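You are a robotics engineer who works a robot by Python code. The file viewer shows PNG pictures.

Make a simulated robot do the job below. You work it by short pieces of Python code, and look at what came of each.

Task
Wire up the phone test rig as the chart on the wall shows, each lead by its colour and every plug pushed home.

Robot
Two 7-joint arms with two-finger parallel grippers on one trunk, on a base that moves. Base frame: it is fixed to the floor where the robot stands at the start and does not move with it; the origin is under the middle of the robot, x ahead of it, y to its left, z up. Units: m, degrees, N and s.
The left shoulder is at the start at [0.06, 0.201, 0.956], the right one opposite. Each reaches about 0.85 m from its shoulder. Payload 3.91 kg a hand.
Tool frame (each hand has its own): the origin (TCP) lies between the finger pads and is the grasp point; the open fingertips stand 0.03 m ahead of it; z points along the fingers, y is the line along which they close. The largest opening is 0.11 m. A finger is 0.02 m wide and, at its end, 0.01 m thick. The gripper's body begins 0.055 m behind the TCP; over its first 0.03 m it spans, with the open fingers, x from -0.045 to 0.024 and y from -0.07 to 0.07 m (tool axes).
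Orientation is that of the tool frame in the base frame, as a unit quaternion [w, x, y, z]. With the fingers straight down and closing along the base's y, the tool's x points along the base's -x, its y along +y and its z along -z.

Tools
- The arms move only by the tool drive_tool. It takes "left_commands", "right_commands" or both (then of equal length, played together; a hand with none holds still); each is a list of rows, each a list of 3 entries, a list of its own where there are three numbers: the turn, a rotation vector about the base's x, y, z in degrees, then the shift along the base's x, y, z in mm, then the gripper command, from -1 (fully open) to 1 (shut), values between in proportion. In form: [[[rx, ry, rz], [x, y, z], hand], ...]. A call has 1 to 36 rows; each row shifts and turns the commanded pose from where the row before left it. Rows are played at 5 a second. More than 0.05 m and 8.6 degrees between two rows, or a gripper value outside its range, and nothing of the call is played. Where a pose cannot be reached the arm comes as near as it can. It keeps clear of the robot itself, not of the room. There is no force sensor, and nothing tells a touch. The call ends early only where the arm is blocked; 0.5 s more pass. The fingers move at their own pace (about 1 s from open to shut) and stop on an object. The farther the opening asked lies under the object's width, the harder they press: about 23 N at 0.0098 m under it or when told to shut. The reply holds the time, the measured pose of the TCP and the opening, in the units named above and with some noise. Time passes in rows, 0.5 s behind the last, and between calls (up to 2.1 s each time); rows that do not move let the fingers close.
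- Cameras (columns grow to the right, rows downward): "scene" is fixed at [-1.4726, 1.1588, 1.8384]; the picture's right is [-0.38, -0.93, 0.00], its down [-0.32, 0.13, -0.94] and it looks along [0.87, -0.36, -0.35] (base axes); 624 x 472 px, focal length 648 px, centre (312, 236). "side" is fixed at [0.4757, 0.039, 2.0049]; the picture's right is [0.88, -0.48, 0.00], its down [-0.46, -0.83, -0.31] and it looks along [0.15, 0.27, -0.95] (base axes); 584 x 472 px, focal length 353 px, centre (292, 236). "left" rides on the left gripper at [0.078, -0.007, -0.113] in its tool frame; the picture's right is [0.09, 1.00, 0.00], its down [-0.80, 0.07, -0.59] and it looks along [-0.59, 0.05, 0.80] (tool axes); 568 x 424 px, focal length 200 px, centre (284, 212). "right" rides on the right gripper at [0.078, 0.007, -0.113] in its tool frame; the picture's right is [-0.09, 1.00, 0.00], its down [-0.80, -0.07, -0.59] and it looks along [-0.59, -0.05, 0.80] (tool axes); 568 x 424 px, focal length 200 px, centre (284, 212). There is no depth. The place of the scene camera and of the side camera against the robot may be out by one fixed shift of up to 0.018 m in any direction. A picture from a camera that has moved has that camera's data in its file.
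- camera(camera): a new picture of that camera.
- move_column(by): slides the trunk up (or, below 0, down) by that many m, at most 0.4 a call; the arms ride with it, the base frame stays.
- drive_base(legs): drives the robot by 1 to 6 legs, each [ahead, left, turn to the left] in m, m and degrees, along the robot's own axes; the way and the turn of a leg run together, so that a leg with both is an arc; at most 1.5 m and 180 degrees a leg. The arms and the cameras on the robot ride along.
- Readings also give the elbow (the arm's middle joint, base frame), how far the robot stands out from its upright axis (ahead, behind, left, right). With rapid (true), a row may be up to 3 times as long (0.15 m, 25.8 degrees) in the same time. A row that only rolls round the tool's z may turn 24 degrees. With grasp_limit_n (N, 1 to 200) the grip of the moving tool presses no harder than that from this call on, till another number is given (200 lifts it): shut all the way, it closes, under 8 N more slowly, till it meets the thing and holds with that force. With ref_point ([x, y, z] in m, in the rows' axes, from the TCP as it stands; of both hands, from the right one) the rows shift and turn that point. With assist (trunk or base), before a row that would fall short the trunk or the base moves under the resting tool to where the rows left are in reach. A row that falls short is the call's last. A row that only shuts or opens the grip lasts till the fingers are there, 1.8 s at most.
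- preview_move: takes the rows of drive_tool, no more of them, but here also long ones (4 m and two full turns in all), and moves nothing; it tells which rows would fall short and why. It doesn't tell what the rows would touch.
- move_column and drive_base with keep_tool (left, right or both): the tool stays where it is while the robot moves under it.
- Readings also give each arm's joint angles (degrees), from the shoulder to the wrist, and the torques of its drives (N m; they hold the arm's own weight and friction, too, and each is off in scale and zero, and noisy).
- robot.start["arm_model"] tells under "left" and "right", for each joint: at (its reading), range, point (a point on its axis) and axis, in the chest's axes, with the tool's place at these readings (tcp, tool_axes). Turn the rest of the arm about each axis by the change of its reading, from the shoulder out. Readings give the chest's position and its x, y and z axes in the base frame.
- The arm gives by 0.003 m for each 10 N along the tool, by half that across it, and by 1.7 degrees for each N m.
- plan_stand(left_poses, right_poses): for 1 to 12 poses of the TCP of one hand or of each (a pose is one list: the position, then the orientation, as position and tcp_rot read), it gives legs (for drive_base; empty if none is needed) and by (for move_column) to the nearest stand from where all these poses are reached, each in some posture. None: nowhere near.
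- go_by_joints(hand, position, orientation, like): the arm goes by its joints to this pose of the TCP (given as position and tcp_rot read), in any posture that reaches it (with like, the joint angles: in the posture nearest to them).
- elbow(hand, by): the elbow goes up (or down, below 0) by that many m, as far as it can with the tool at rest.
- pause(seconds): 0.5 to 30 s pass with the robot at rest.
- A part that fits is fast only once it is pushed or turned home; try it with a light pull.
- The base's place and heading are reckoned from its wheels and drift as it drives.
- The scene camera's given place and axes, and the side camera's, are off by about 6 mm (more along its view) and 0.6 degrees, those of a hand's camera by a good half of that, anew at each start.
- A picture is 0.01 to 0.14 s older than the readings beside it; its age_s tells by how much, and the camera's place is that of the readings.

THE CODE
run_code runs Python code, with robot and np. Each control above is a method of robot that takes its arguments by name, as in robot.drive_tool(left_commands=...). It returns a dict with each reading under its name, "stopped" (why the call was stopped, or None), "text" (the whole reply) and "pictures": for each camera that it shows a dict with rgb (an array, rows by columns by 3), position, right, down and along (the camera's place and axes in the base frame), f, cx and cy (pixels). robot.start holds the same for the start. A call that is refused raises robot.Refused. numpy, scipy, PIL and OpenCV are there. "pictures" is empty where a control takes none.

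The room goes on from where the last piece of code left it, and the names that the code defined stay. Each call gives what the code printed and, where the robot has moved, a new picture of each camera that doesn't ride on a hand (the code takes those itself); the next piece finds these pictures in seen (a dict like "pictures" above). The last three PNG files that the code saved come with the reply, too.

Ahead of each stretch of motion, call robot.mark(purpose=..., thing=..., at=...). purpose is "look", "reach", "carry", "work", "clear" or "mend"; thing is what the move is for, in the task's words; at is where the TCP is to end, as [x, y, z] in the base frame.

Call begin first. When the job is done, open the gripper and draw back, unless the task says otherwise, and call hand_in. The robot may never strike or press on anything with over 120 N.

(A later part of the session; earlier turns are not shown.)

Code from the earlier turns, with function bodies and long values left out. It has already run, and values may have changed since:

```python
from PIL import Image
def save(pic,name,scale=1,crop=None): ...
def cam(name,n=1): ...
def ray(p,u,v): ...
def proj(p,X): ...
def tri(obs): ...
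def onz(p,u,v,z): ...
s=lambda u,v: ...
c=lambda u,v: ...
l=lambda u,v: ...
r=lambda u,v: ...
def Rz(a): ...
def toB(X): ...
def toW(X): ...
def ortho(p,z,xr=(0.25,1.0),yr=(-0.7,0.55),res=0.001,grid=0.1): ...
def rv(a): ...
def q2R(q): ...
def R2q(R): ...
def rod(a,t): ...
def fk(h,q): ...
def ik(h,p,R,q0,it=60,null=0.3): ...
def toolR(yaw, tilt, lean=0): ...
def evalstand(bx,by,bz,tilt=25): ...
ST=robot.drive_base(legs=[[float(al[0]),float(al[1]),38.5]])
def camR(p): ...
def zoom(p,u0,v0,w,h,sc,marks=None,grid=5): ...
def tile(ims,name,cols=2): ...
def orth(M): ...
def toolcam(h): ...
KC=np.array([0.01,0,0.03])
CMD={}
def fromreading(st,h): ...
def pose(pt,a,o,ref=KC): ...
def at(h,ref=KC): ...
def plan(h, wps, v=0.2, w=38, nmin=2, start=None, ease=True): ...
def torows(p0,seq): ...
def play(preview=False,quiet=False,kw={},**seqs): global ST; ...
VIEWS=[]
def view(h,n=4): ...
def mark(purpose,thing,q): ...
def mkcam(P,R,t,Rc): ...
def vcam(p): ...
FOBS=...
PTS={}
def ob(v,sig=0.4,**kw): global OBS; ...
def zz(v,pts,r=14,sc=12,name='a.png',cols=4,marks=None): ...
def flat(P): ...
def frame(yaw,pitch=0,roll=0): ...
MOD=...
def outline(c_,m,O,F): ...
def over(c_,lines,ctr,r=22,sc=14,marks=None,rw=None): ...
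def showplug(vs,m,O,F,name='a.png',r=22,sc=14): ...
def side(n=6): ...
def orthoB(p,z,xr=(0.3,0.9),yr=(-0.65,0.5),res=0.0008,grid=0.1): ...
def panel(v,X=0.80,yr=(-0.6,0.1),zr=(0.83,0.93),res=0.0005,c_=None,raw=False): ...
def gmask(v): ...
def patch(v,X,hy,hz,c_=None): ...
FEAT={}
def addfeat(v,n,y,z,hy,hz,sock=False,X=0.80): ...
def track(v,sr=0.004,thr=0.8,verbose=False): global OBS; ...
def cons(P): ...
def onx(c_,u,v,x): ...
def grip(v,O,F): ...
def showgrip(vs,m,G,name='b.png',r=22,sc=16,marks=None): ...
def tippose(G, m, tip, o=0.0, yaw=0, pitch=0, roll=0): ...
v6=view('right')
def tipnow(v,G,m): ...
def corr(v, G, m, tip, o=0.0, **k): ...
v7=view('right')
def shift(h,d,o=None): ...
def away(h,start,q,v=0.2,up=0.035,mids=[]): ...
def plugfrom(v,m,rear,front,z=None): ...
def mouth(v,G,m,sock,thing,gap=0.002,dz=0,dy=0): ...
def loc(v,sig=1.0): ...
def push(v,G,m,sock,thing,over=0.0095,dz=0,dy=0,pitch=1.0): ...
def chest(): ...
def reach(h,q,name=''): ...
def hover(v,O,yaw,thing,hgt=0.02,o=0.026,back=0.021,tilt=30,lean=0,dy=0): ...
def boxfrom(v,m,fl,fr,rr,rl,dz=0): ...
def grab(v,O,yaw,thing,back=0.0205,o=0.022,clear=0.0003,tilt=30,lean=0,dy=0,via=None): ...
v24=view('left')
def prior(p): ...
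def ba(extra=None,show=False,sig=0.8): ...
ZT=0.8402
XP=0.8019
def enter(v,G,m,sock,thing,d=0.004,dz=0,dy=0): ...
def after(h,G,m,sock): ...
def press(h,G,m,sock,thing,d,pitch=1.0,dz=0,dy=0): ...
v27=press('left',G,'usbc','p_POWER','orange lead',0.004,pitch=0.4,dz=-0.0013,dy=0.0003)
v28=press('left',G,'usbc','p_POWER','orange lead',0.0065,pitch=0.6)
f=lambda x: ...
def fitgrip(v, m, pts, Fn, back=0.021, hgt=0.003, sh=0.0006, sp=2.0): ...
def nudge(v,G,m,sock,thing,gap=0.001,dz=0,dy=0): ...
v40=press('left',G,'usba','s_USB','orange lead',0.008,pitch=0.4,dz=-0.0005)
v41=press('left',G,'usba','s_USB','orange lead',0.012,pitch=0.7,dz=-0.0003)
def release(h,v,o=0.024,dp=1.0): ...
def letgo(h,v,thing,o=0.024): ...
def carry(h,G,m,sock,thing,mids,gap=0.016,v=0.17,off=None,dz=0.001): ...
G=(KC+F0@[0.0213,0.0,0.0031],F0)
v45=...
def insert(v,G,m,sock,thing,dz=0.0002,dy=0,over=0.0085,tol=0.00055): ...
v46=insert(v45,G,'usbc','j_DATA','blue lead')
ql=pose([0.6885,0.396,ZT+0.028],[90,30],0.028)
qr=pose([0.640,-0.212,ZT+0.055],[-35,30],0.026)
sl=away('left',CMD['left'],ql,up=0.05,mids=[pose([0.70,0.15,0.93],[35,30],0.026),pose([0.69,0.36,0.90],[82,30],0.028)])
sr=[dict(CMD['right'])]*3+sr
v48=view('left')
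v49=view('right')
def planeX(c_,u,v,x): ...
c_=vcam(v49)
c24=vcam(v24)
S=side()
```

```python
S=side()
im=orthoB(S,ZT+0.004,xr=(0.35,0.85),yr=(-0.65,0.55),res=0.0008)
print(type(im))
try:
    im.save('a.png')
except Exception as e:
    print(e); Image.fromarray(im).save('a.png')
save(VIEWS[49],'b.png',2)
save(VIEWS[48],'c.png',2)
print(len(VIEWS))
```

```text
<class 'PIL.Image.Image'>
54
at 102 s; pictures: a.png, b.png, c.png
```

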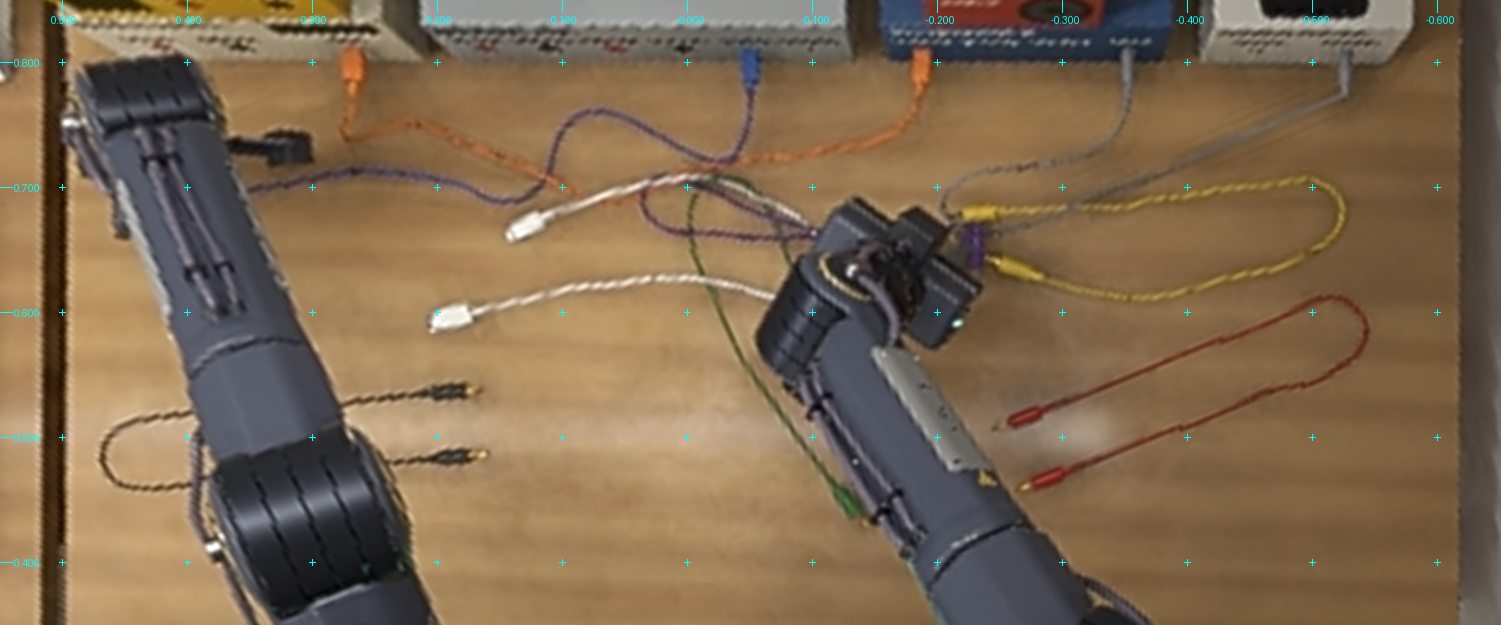

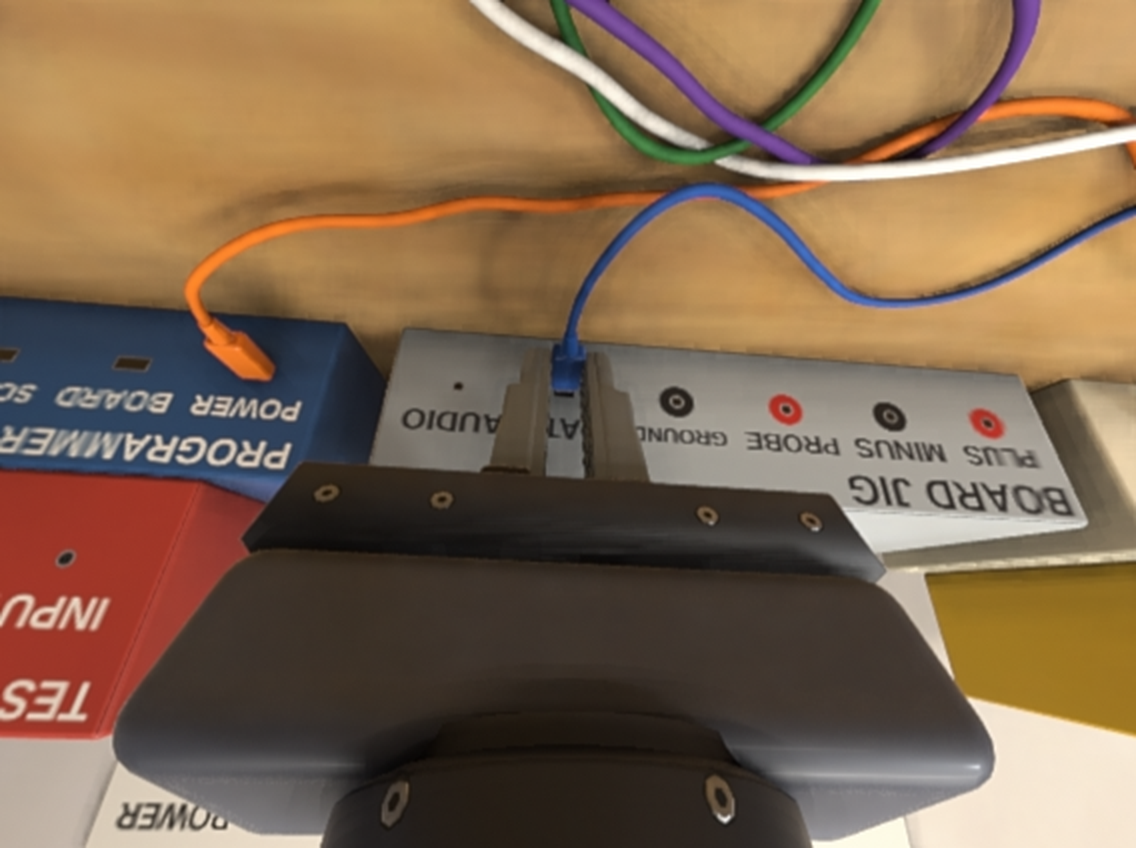

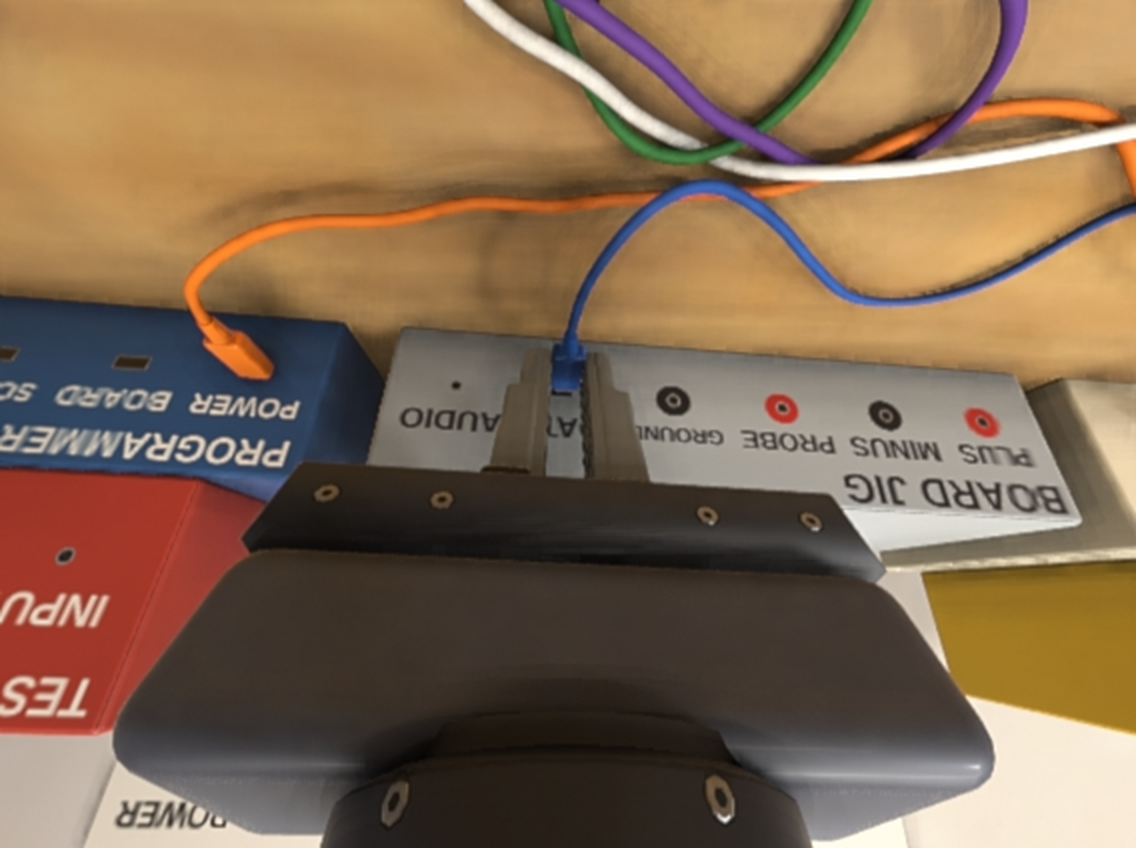

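```python
save(v49,'b.png',2.5)
save(v48,'c.png',2)
```

```text
at 102 s; pictures: b.png, c.png
```

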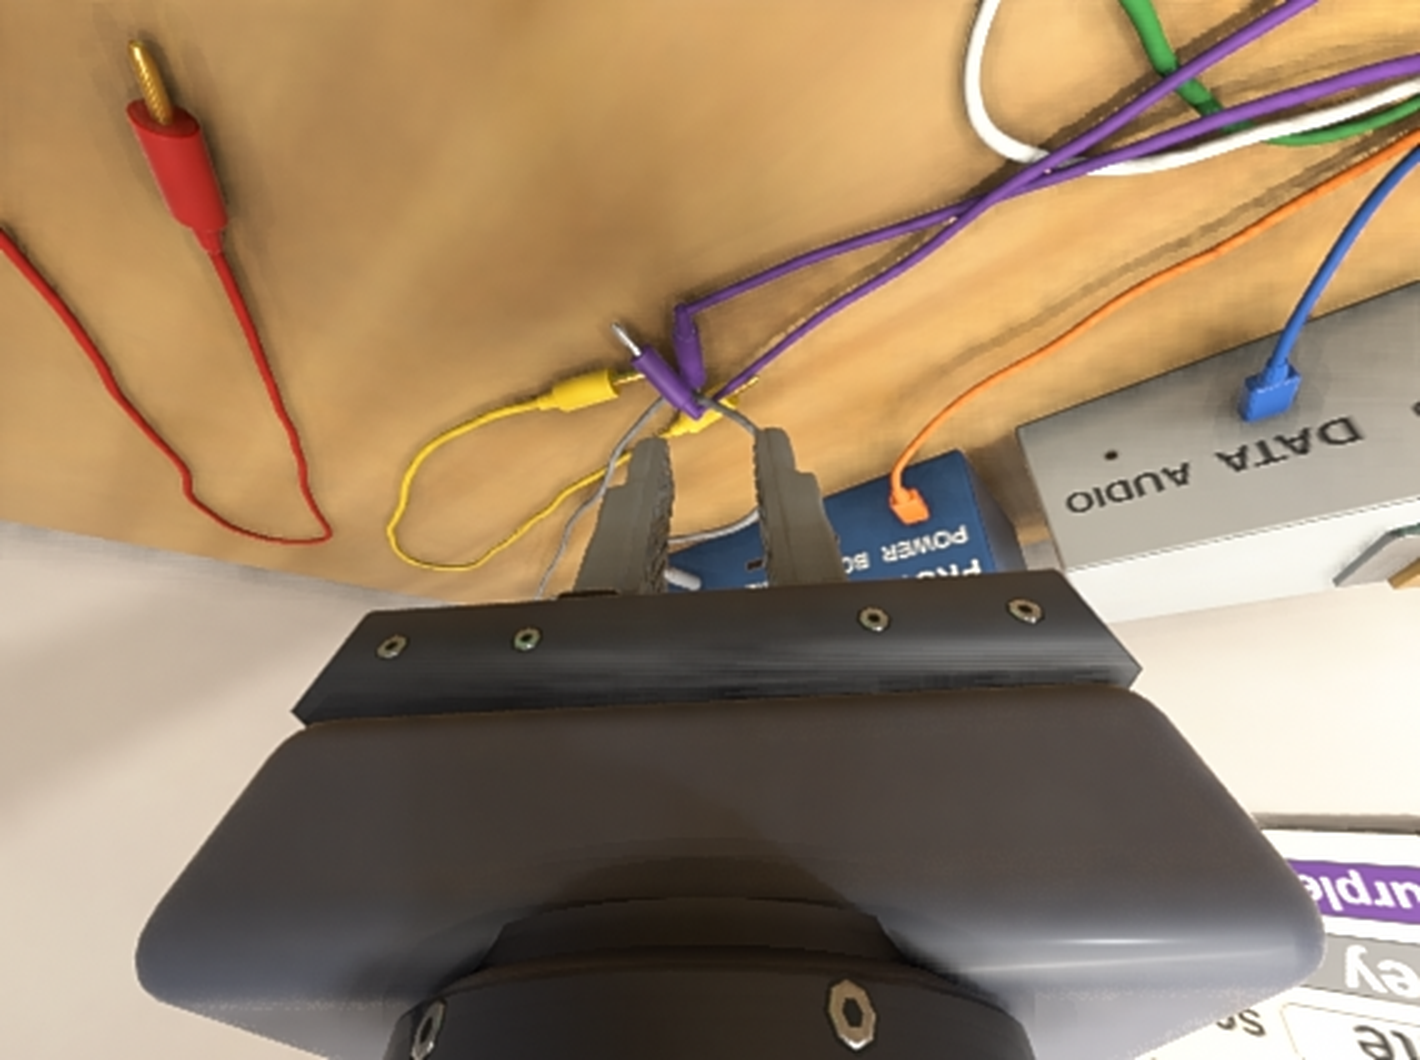

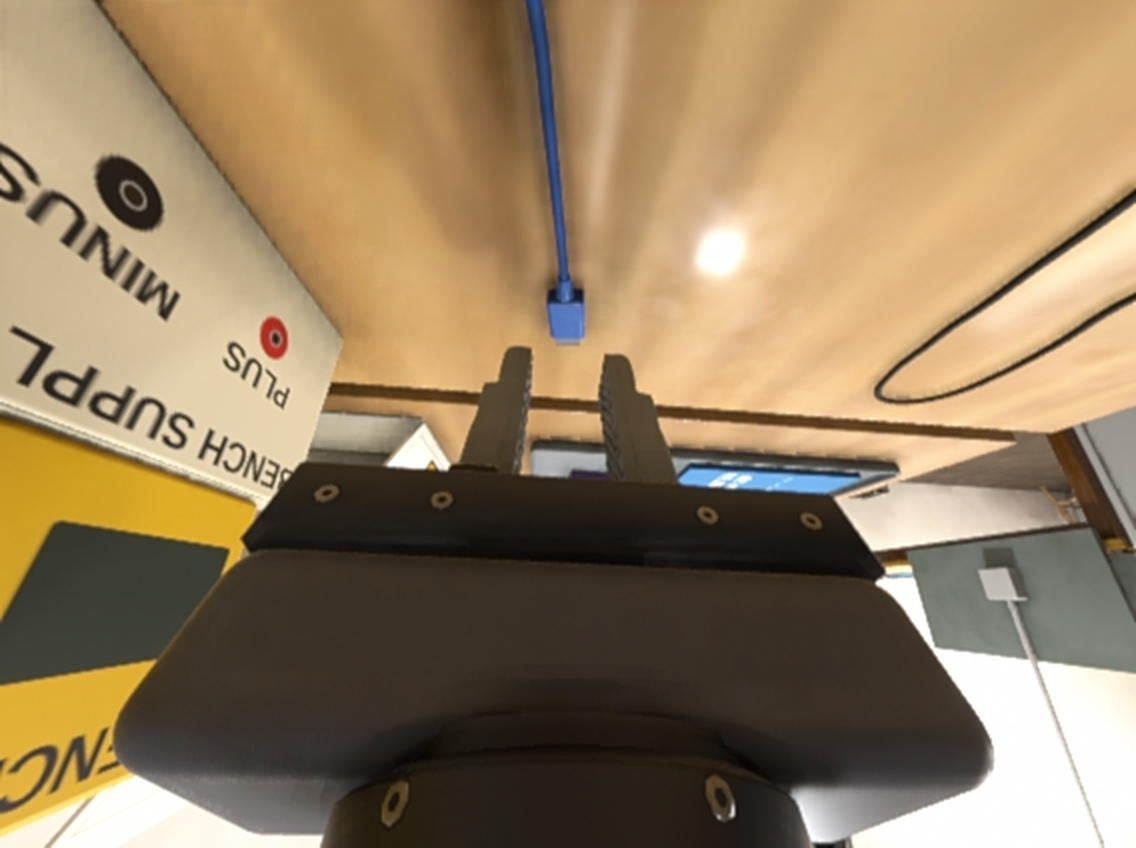

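```python
im=zoom(v49,235,110,80,75,14); im.save('a.png')
c=vcam(v49)
for p in [(296,153),(306,146),(320,136),(340,123),(360,110)]:
    print(p,[onz(c,*p,z).round(4) for z in (0.843,0.848,0.853)])
im=orthoB(S,ZT+0.006,xr=(0.6,0.76),yr=(-0.32,-0.14),res=0.0002,grid=0.02); im.save('b.png')
```

```text
(296, 153) [array([ 0.6772, -0.2215,  0.843 ]), array([ 0.6723, -0.2183,  0.848 ]), array([ 0.6674, -0.215 ,  0.853 ])]
(306, 146) [array([ 0.6757, -0.2079,  0.843 ]), array([ 0.6708, -0.2052,  0.848 ]), array([ 0.6659, -0.2024,  0.853 ])]
(320, 136) [array([ 0.6736, -0.1906,  0.843 ]), array([ 0.6688, -0.1884,  0.848 ]), array([ 0.6639, -0.1863,  0.853 ])]
(340, 123) [array([ 0.6722, -0.1696,  0.843 ]), array([ 0.6674, -0.1682,  0.848 ]), array([ 0.6627, -0.1668,  0.853 ])]
(360, 110) [array([ 0.671 , -0.1513,  0.843 ]), array([ 0.6663, -0.1506,  0.848 ]), array([ 0.6616, -0.1498,  0.853 ])]
at 102 s; pictures: a.png, b.png
```

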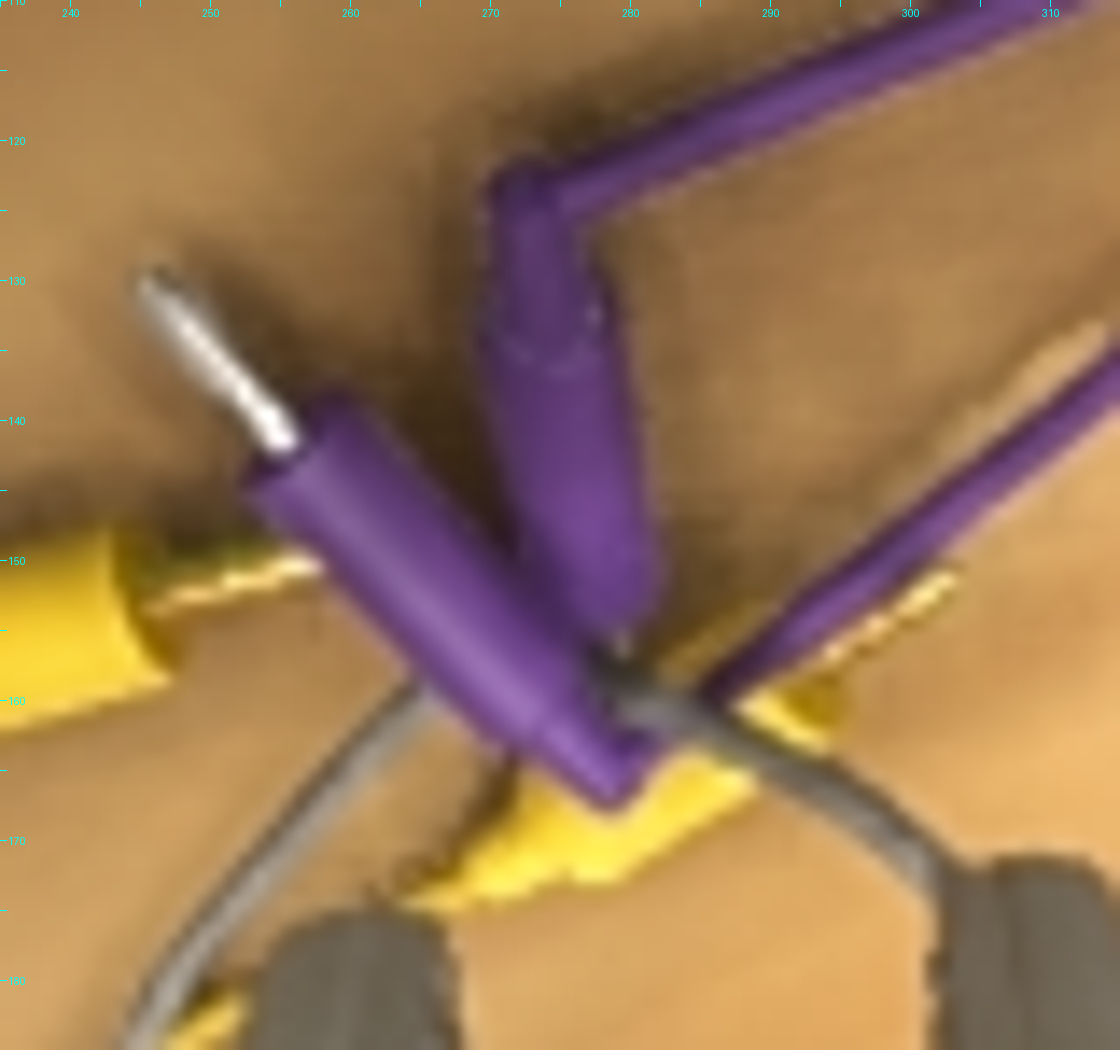

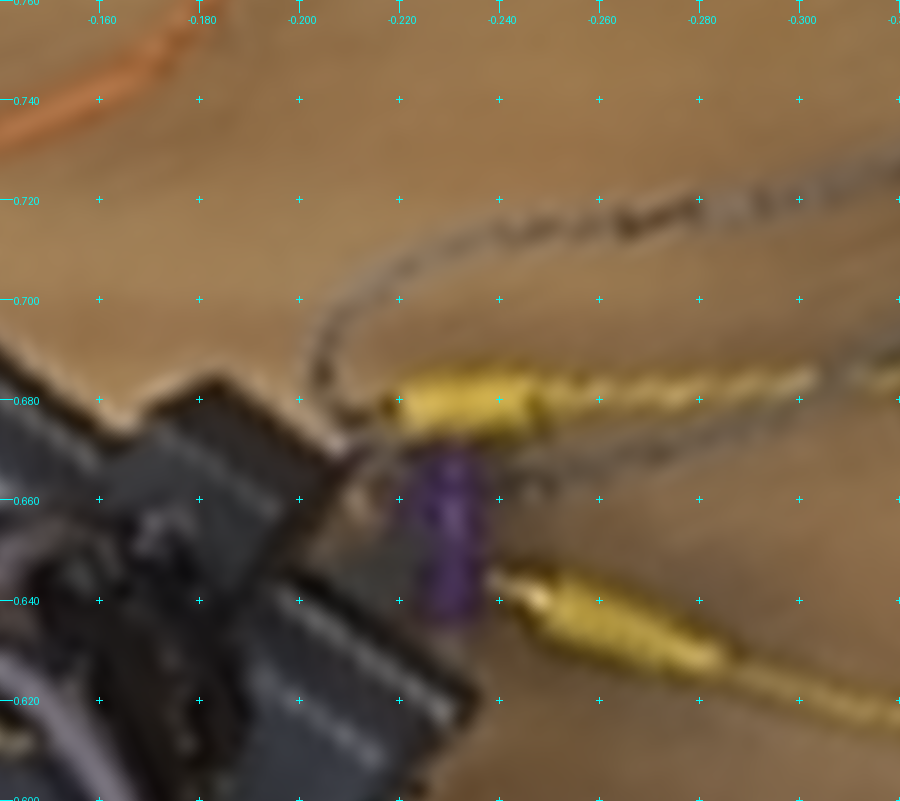

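```python
P,R=v49['pose']; offR=(P+R@KC)-at('right'); print(offR)
for nm,q in [('pinch',pose([0.667,-0.174,ZT+0.001],[-85,30],0.014)),('out',pose([0.655,-0.085,0.866],[-80,30],0.0)),('lay',pose([0.575,-0.16,0.848],[-65,30],0.0)),
             ('pinch70',pose([0.667,-0.174,ZT+0.001],[-72,25],0.014)),('out70',pose([0.655,-0.085,0.866],[-70,25],0.0))]:
    reach('right',q,nm)
for nm,q in [('g1',pose([0.46,-0.115,ZT+0.001],[-145,30],0.014)),('g2',pose([0.48,-0.155,ZT+0.001],[-155,30],0.014))]:
    reach('left',q,nm);reach('right',q,nm)
print(ST['text'])
```

```text
[-0.0008  0.0031 -0.0013]
   pinch right err 0.000 margin 41 [-45.  64. -41.  65. -12.  74. 108.] elbow [ 0.38 -0.13  1.17]
     out right err 0.000 margin 32 [-51.  68. -40.  56. -10.  83. 109.] elbow [ 0.36 -0.1   1.16]
     lay right err 0.000 margin 57 [-57.  48. -35.  95. -26.  58. 109.] elbow [ 0.3  -0.16  1.24]
 pinch70 right err 0.000 margin 49 [-41.  56. -30.  72. -21.  66. 102.] elbow [ 0.37 -0.17  1.2 ]
   out70 right err 0.000 margin 40 [-48.  61. -31.  63. -16.  75. 104.] elbow [ 0.36 -0.13  1.19]
      g1 left err 0.000 margin 47 [  1.  48.  41.  96. -19.  68. -95.] elbow [0.41 0.2  1.17]
      g1 right err 0.000 margin 21 [-73.  74. -74.  90.  34.  94. 141.] elbow [ 0.26 -0.02  1.15]
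      g2 left err 0.000 margin 39 [  -6.   57.   41.   83.  -21.   76. -101.] elbow [0.44 0.16 1.14]
      g2 right err 0.000 margin 20 [-66.  74. -77.  90.  35.  95. 143.] elbow [ 0.29 -0.04  1.15]
t: 102.2
left_position: [0.2978, 0.733, 0.8985]
left_tcp_rot: [-0.111, 0.87, -0.421, -0.232]
left_opening: 0.0275
left_joint angles: [-11.4, 53.4, -53.5, 59.2, -6.7, 61.6, 72.3]
left_joint torques: [-6.55, -16.03, -3.0, -6.84, -0.7, -0.13, 0.03]
left_elbow: [0.2466, 0.3734, 1.1638]
right_position: [0.6248, 0.2321, 0.9247]
right_tcp_rot: [0.257, -0.026, 0.966, 0.008]
right_opening: 0.0258
right_joint angles: [-27.4, 32.5, -4.3, 96.1, -53.2, 54.7, 88.3]
right_joint torques: [-3.37, -16.77, 2.11, -5.88, -0.39, -0.18, -0.12]
right_elbow: [0.4414, -0.0339, 1.2521]
left joints allow a turn about the tool's z of: [260.0, -120.0]
right joints allow a turn about the tool's z of: [170.0, -270.0]
trunk travel left (down, up): [-0.4, 0.19]
robot x, y, heading: [0.1284, -0.0, 38.5]
stands out: [0.645, 0.287, 0.492, 0.295]
chest position: [0.1303, 0.0005, 0.9589]
chest axes: [[0.7822, 0.623, -0.0012], [-0.623, 0.7822, -0.0003], [0.0008, 0.001, 1.0]]
at 102 s; pictures: none, as the robot has not moved
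```

```python
q=pose([0.668,-0.176,ZT+0.0022],[-82,30],0.016)
mark('reach','purple lead',q)
seq=plan('right',[pose([0.666,-0.178,0.866],[-78,30],0.016),dict(q,v=0.06)],v=0.12)
play(right=seq+[dict(q,o=0.0)])
v50=view('right'); v50['touch']=True; print(track(v50)); loc(v50); print(v50['pose'][0]+v50['pose'][1]@KC)
save(v50,'a.png',2.5)
```

```text
right n 12 t 105.4 K [ 0.668  -0.176   0.8424] err mm [-0.8  1.6 -1.7] deg [ 0.09  0.37 -0.23] open 0.0026 q [-30.5, 57.1, -9.9, 66.7, -38.8, 79.3, 120.7] tq [-4.72, -23.3, 0.87, -6.03, -0.36, 0.09, -0.05]
1
[ 0.6689 -0.1733  0.8416]
at 106 s; pictures: scene, side, a.png
```

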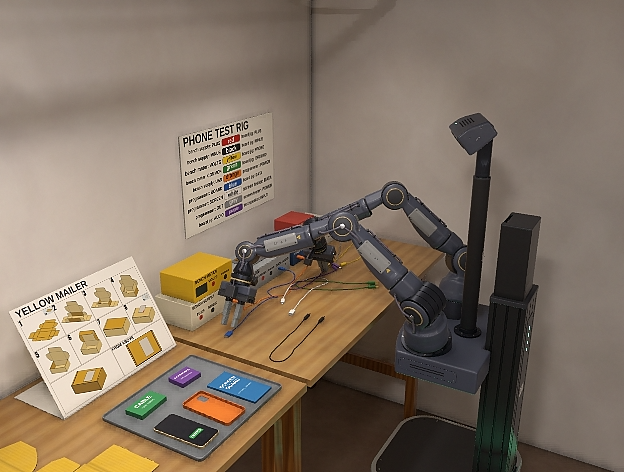

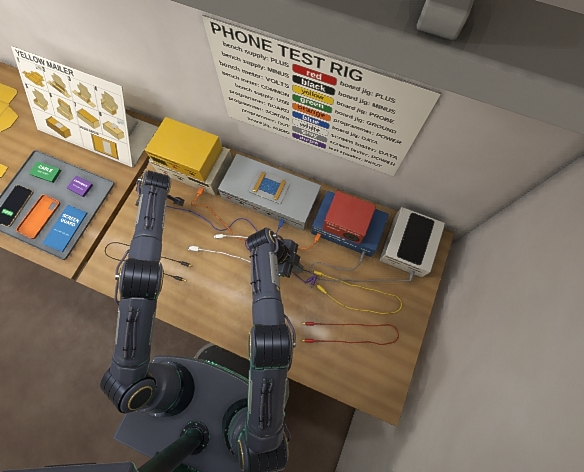

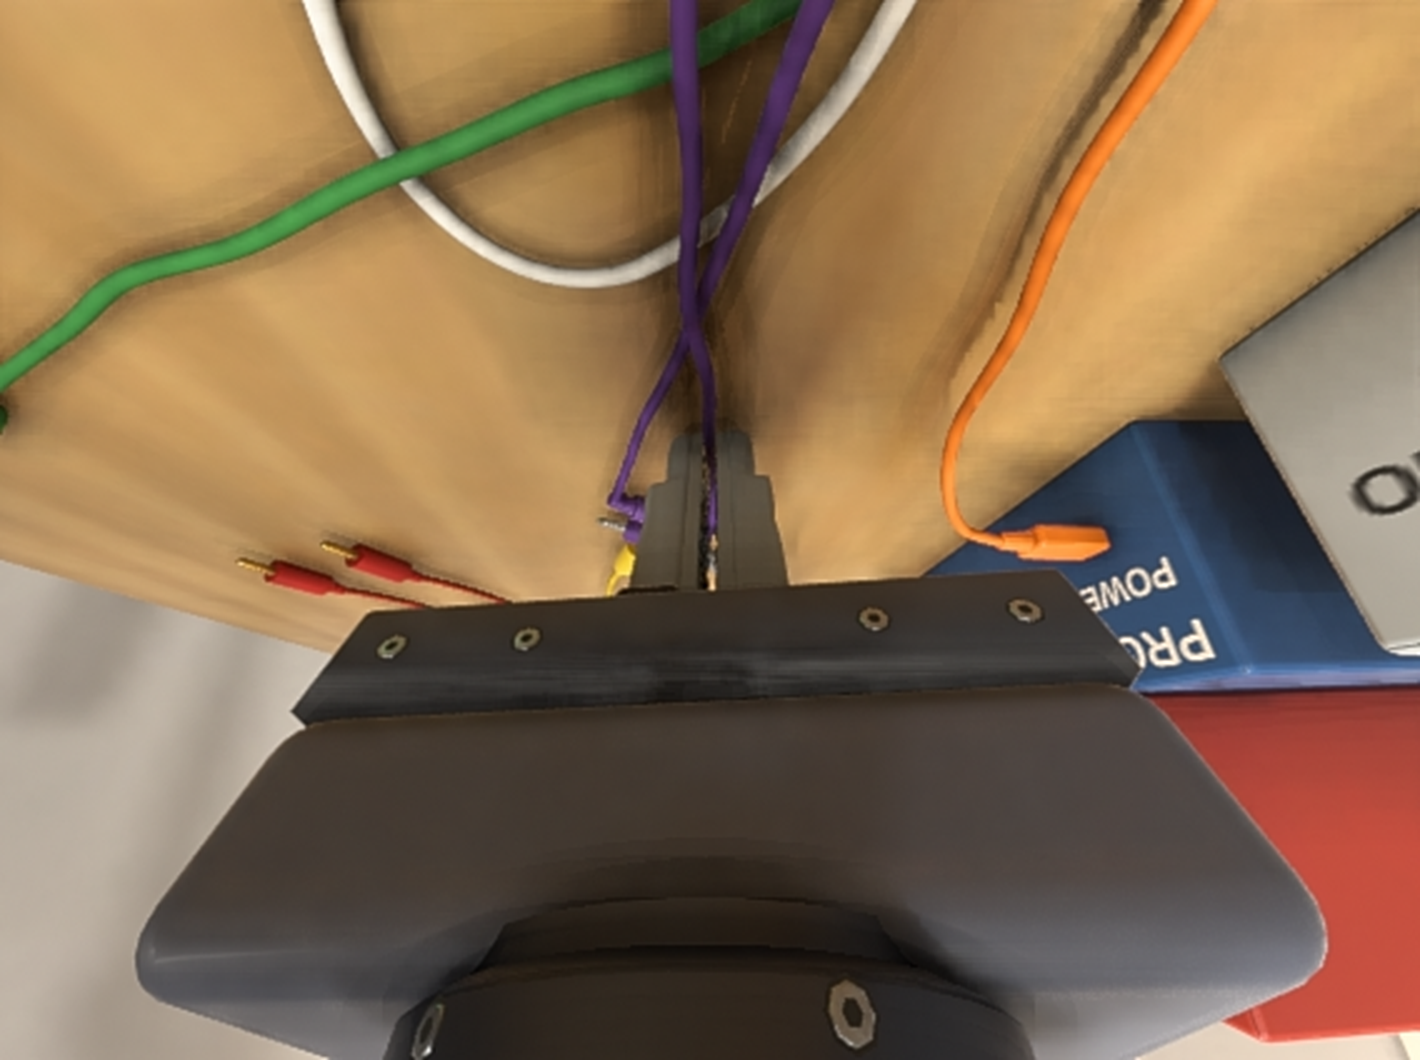

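```python
q=pose([0.660,-0.100,0.866],[-80,30],0.0)
mark('carry','purple lead',q)
play(right=plan('right',[pose([0.667,-0.150,0.853],[-82,30],0.0),q],v=0.07))
v51=view('right'); print(track(v51)); loc(v51)
save(v51,'a.png',2.5)
S=side(); orthoB(S,ZT+0.006,xr=(0.55,0.82),yr=(-0.56,0.05),res=0.0004,grid=0.05).save('b.png')
```

```text
right n 7 t 107.8 K [ 0.66  -0.1    0.866] err mm [-0.4  1.6 -0.9] deg [ 0.14  0.19 -0.15] open 0.0026 q [-36.8, 61.8, -8.4, 57.4, -36.5, 86.9, 121.2] tq [-4.6, -24.02, 0.79, -6.17, -0.35, 0.08, -0.05]
4
at 108 s; pictures: scene, side, a.png, b.png
```

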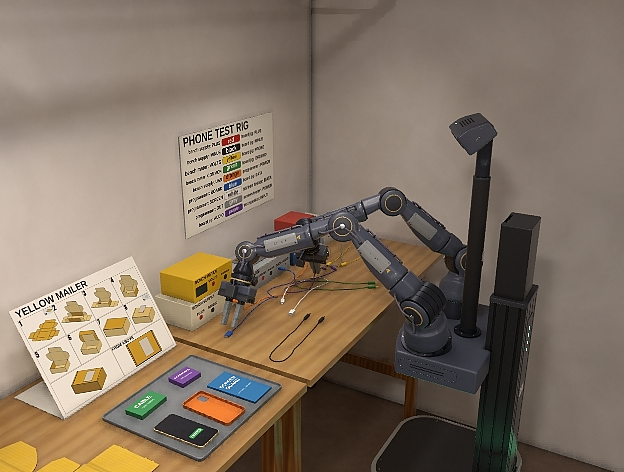

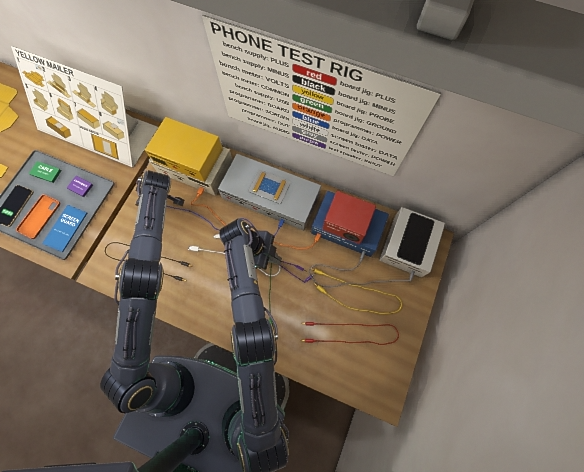

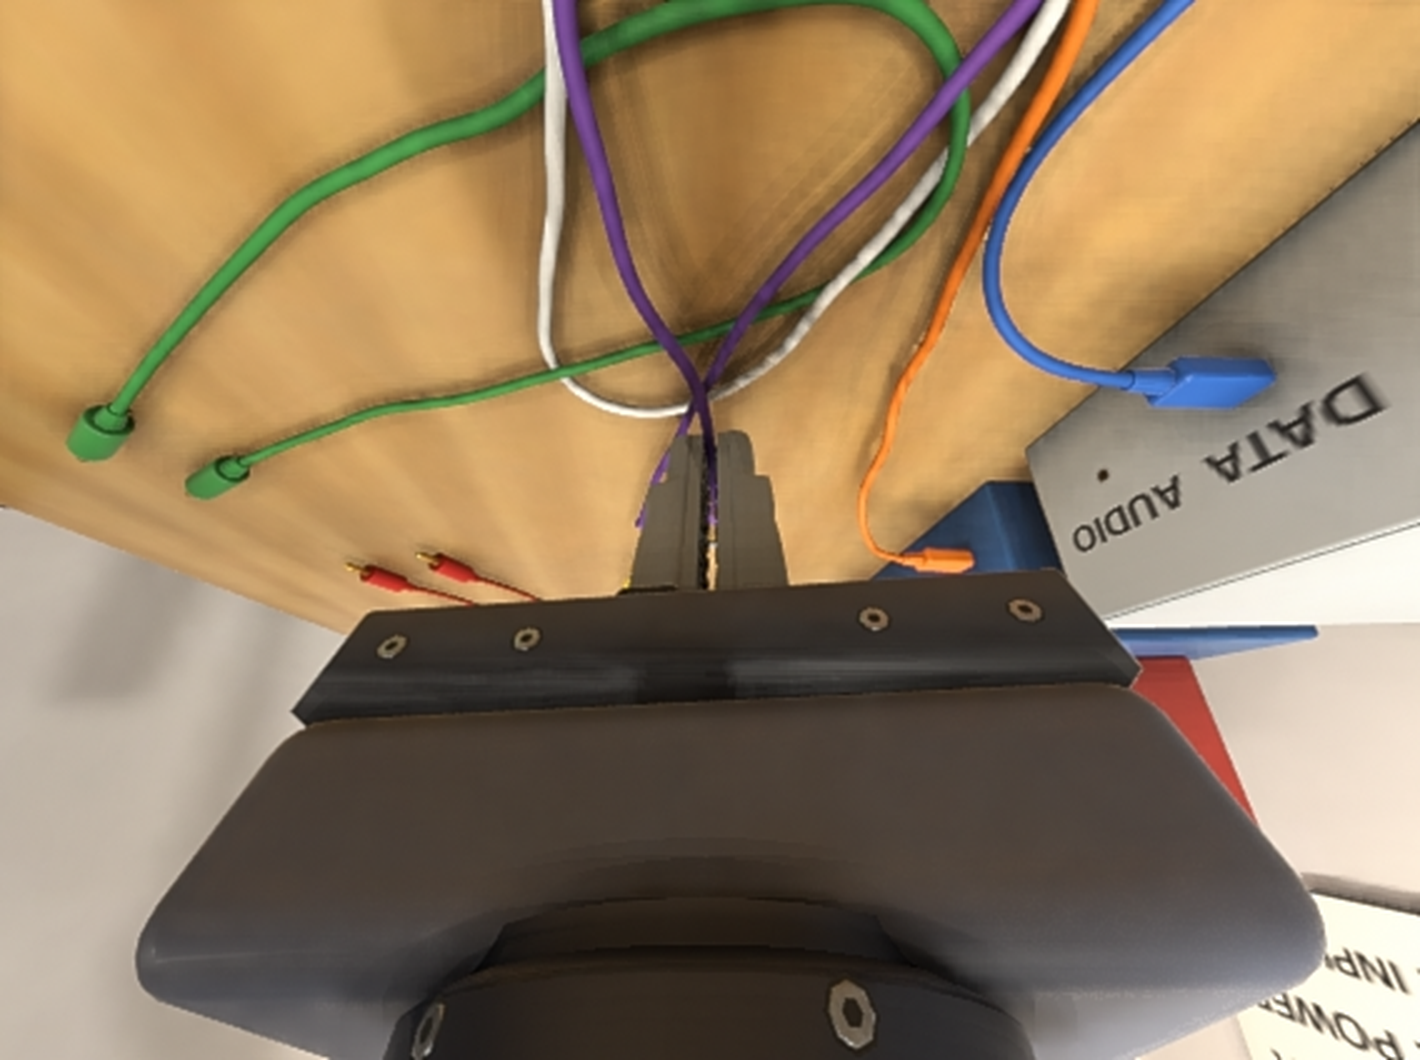

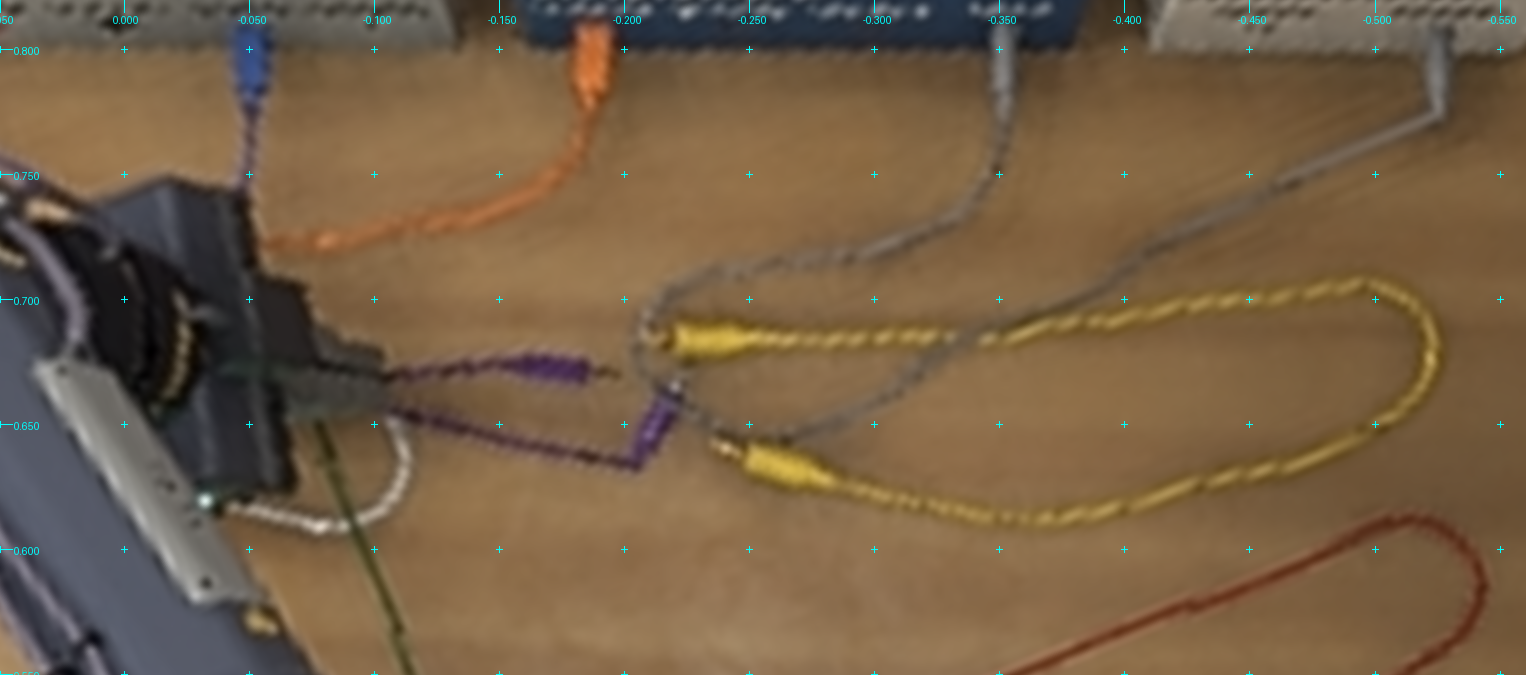

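```python
q=pose([0.582,-0.140,0.848],[-70,30],0.0)
mark('carry','purple lead',q)
play(right=plan('right',[pose([0.648,-0.118,0.915],[-78,30],0.0),pose([0.605,-0.165,0.915],[-74,30],0.0),dict(pose([0.593,-0.158,0.872],[-72,30],0.0),v=0.1),dict(q,v=0.07)],v=0.14))
S=side(); orthoB(S,ZT+0.006,xr=(0.5,0.82),yr=(-0.4,0.15),res=0.0004,grid=0.05).save('b.png')
v52=view('right'); print(track(v52)); loc(v52)
save(v52,'a.png',2)
```

```text
right n 10 t 110.2 K [ 0.582 -0.14   0.848] err mm [-1.9  2.  -2.1] deg [-0.09  0.11 -0.16] open 0.0026 q [-39.7, 47.1, -7.6, 89.2, -42.4, 71.3, 126.1] tq [-3.55, -18.22, 1.49, -5.93, -0.26, 0.13, -0.09]
2
at 110 s; pictures: scene, side, b.png, a.png
```

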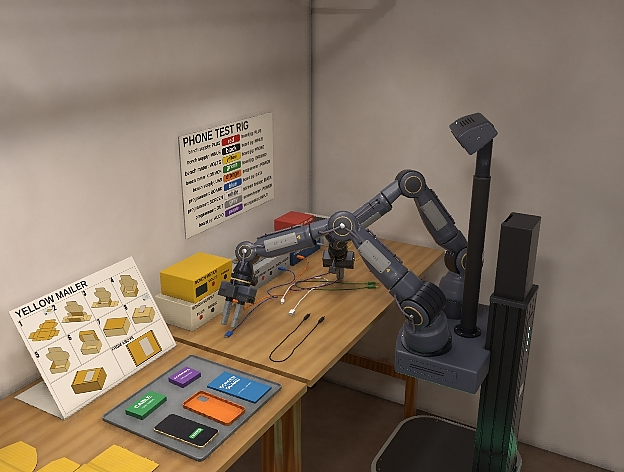

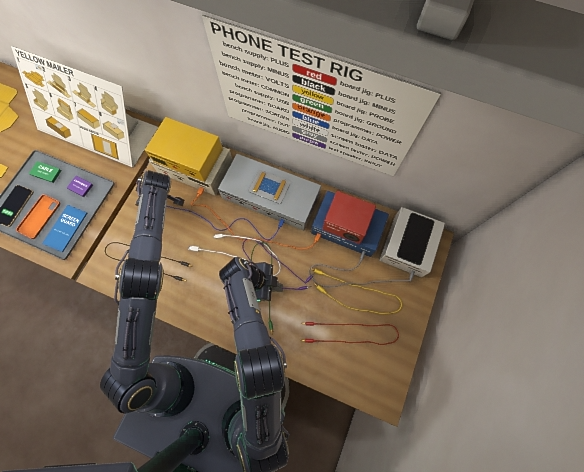

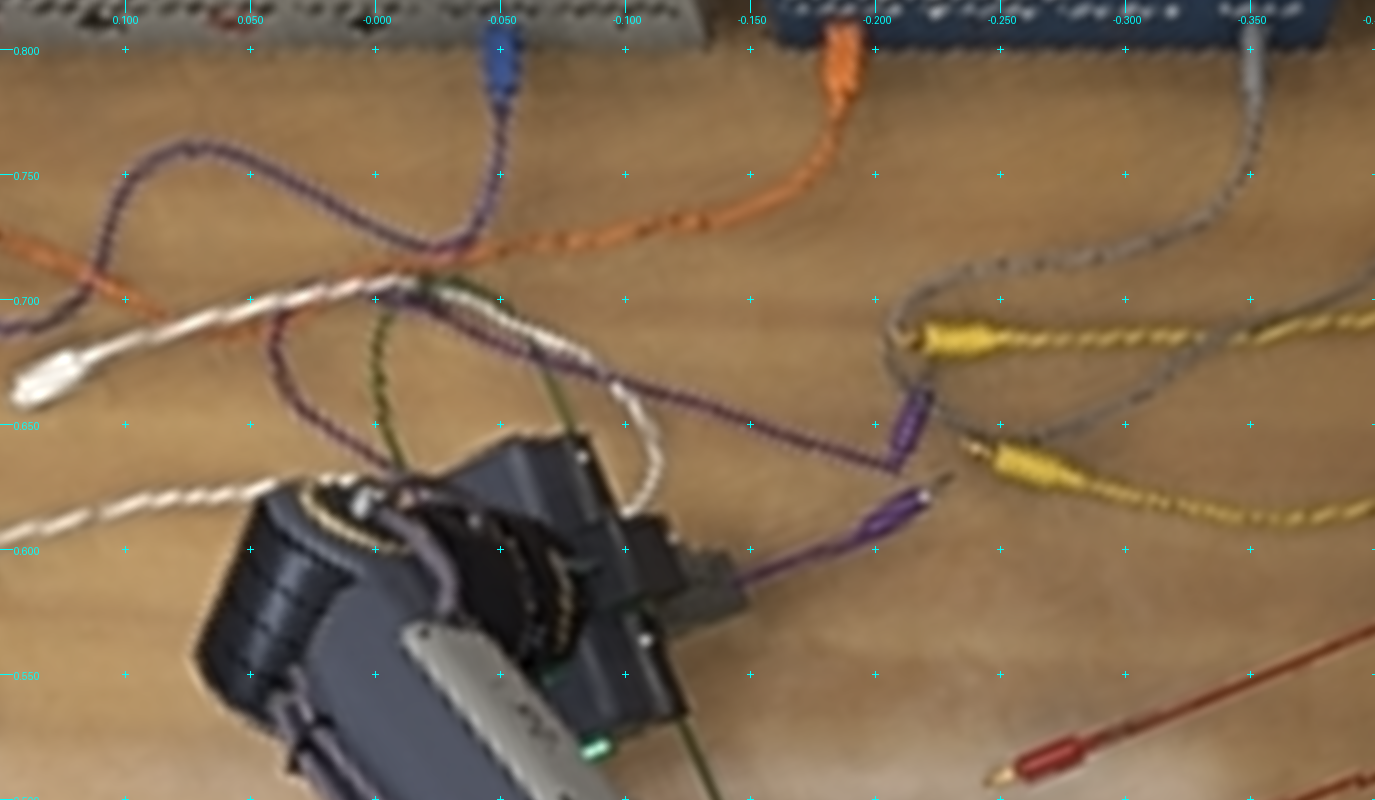

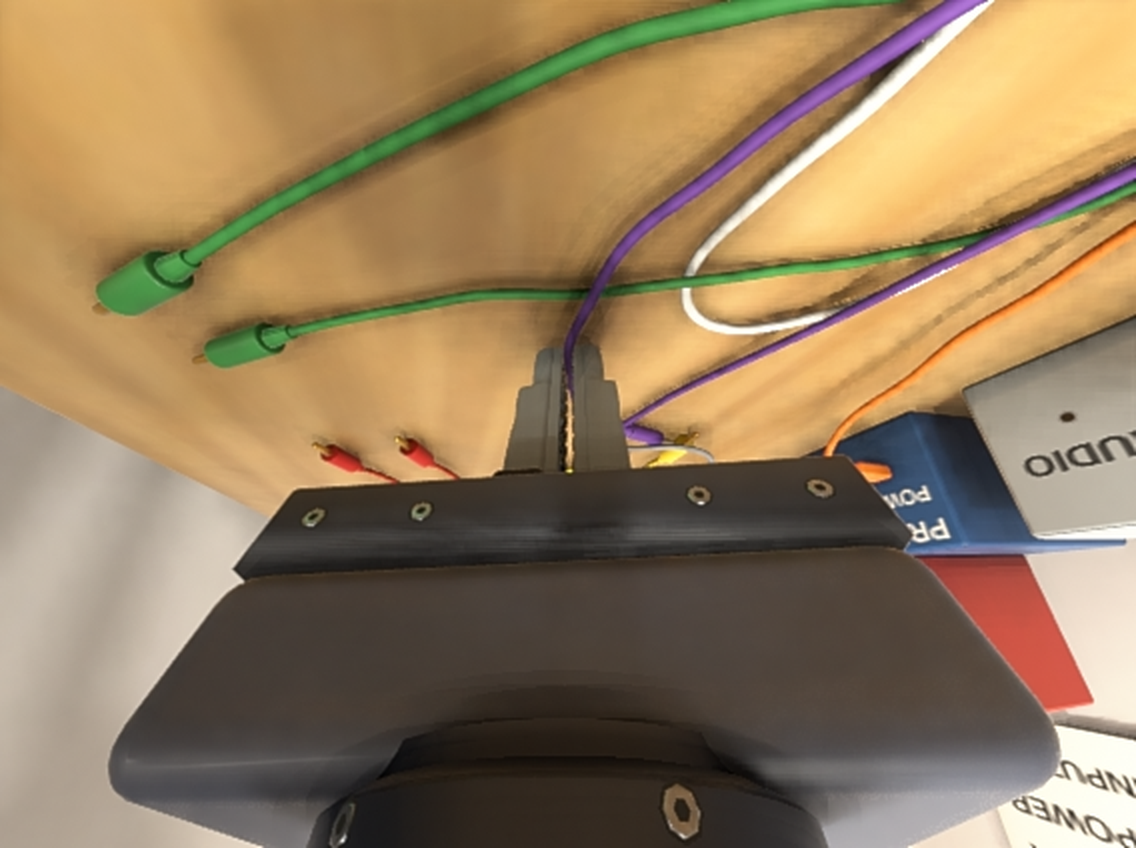

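```python
s0=dict(CMD['right'],o=0.012)
q=pose([0.640,-0.221,0.868],[-28,30],0.02)
mark('reach','purple plug',q)
seq=[s0]+plan('right',[pose([0.590,-0.152,0.875],[-64,30],0.016),q],v=0.14,start=s0)
play(right=seq)
v53=view('right'); print(track(v53)); loc(v53)
save(v53,'a.png',2.5)
zoom(v53,220,100,110,90,11).save('b.png')
```

```text
right n 8 t 112.9 K [ 0.64  -0.221  0.868] err mm [-1.8  2.9 -1.7] deg [-0.12  0.18 -0.35] open 0.019 q [-23.7, 32.3, -3.6, 101.2, -57.7, 46.8, 85.7] tq [-3.94, -15.63, 2.04, -5.77, -0.32, -0.08, 0.0]
4
at 113 s; pictures: scene, side, a.png, b.png
```

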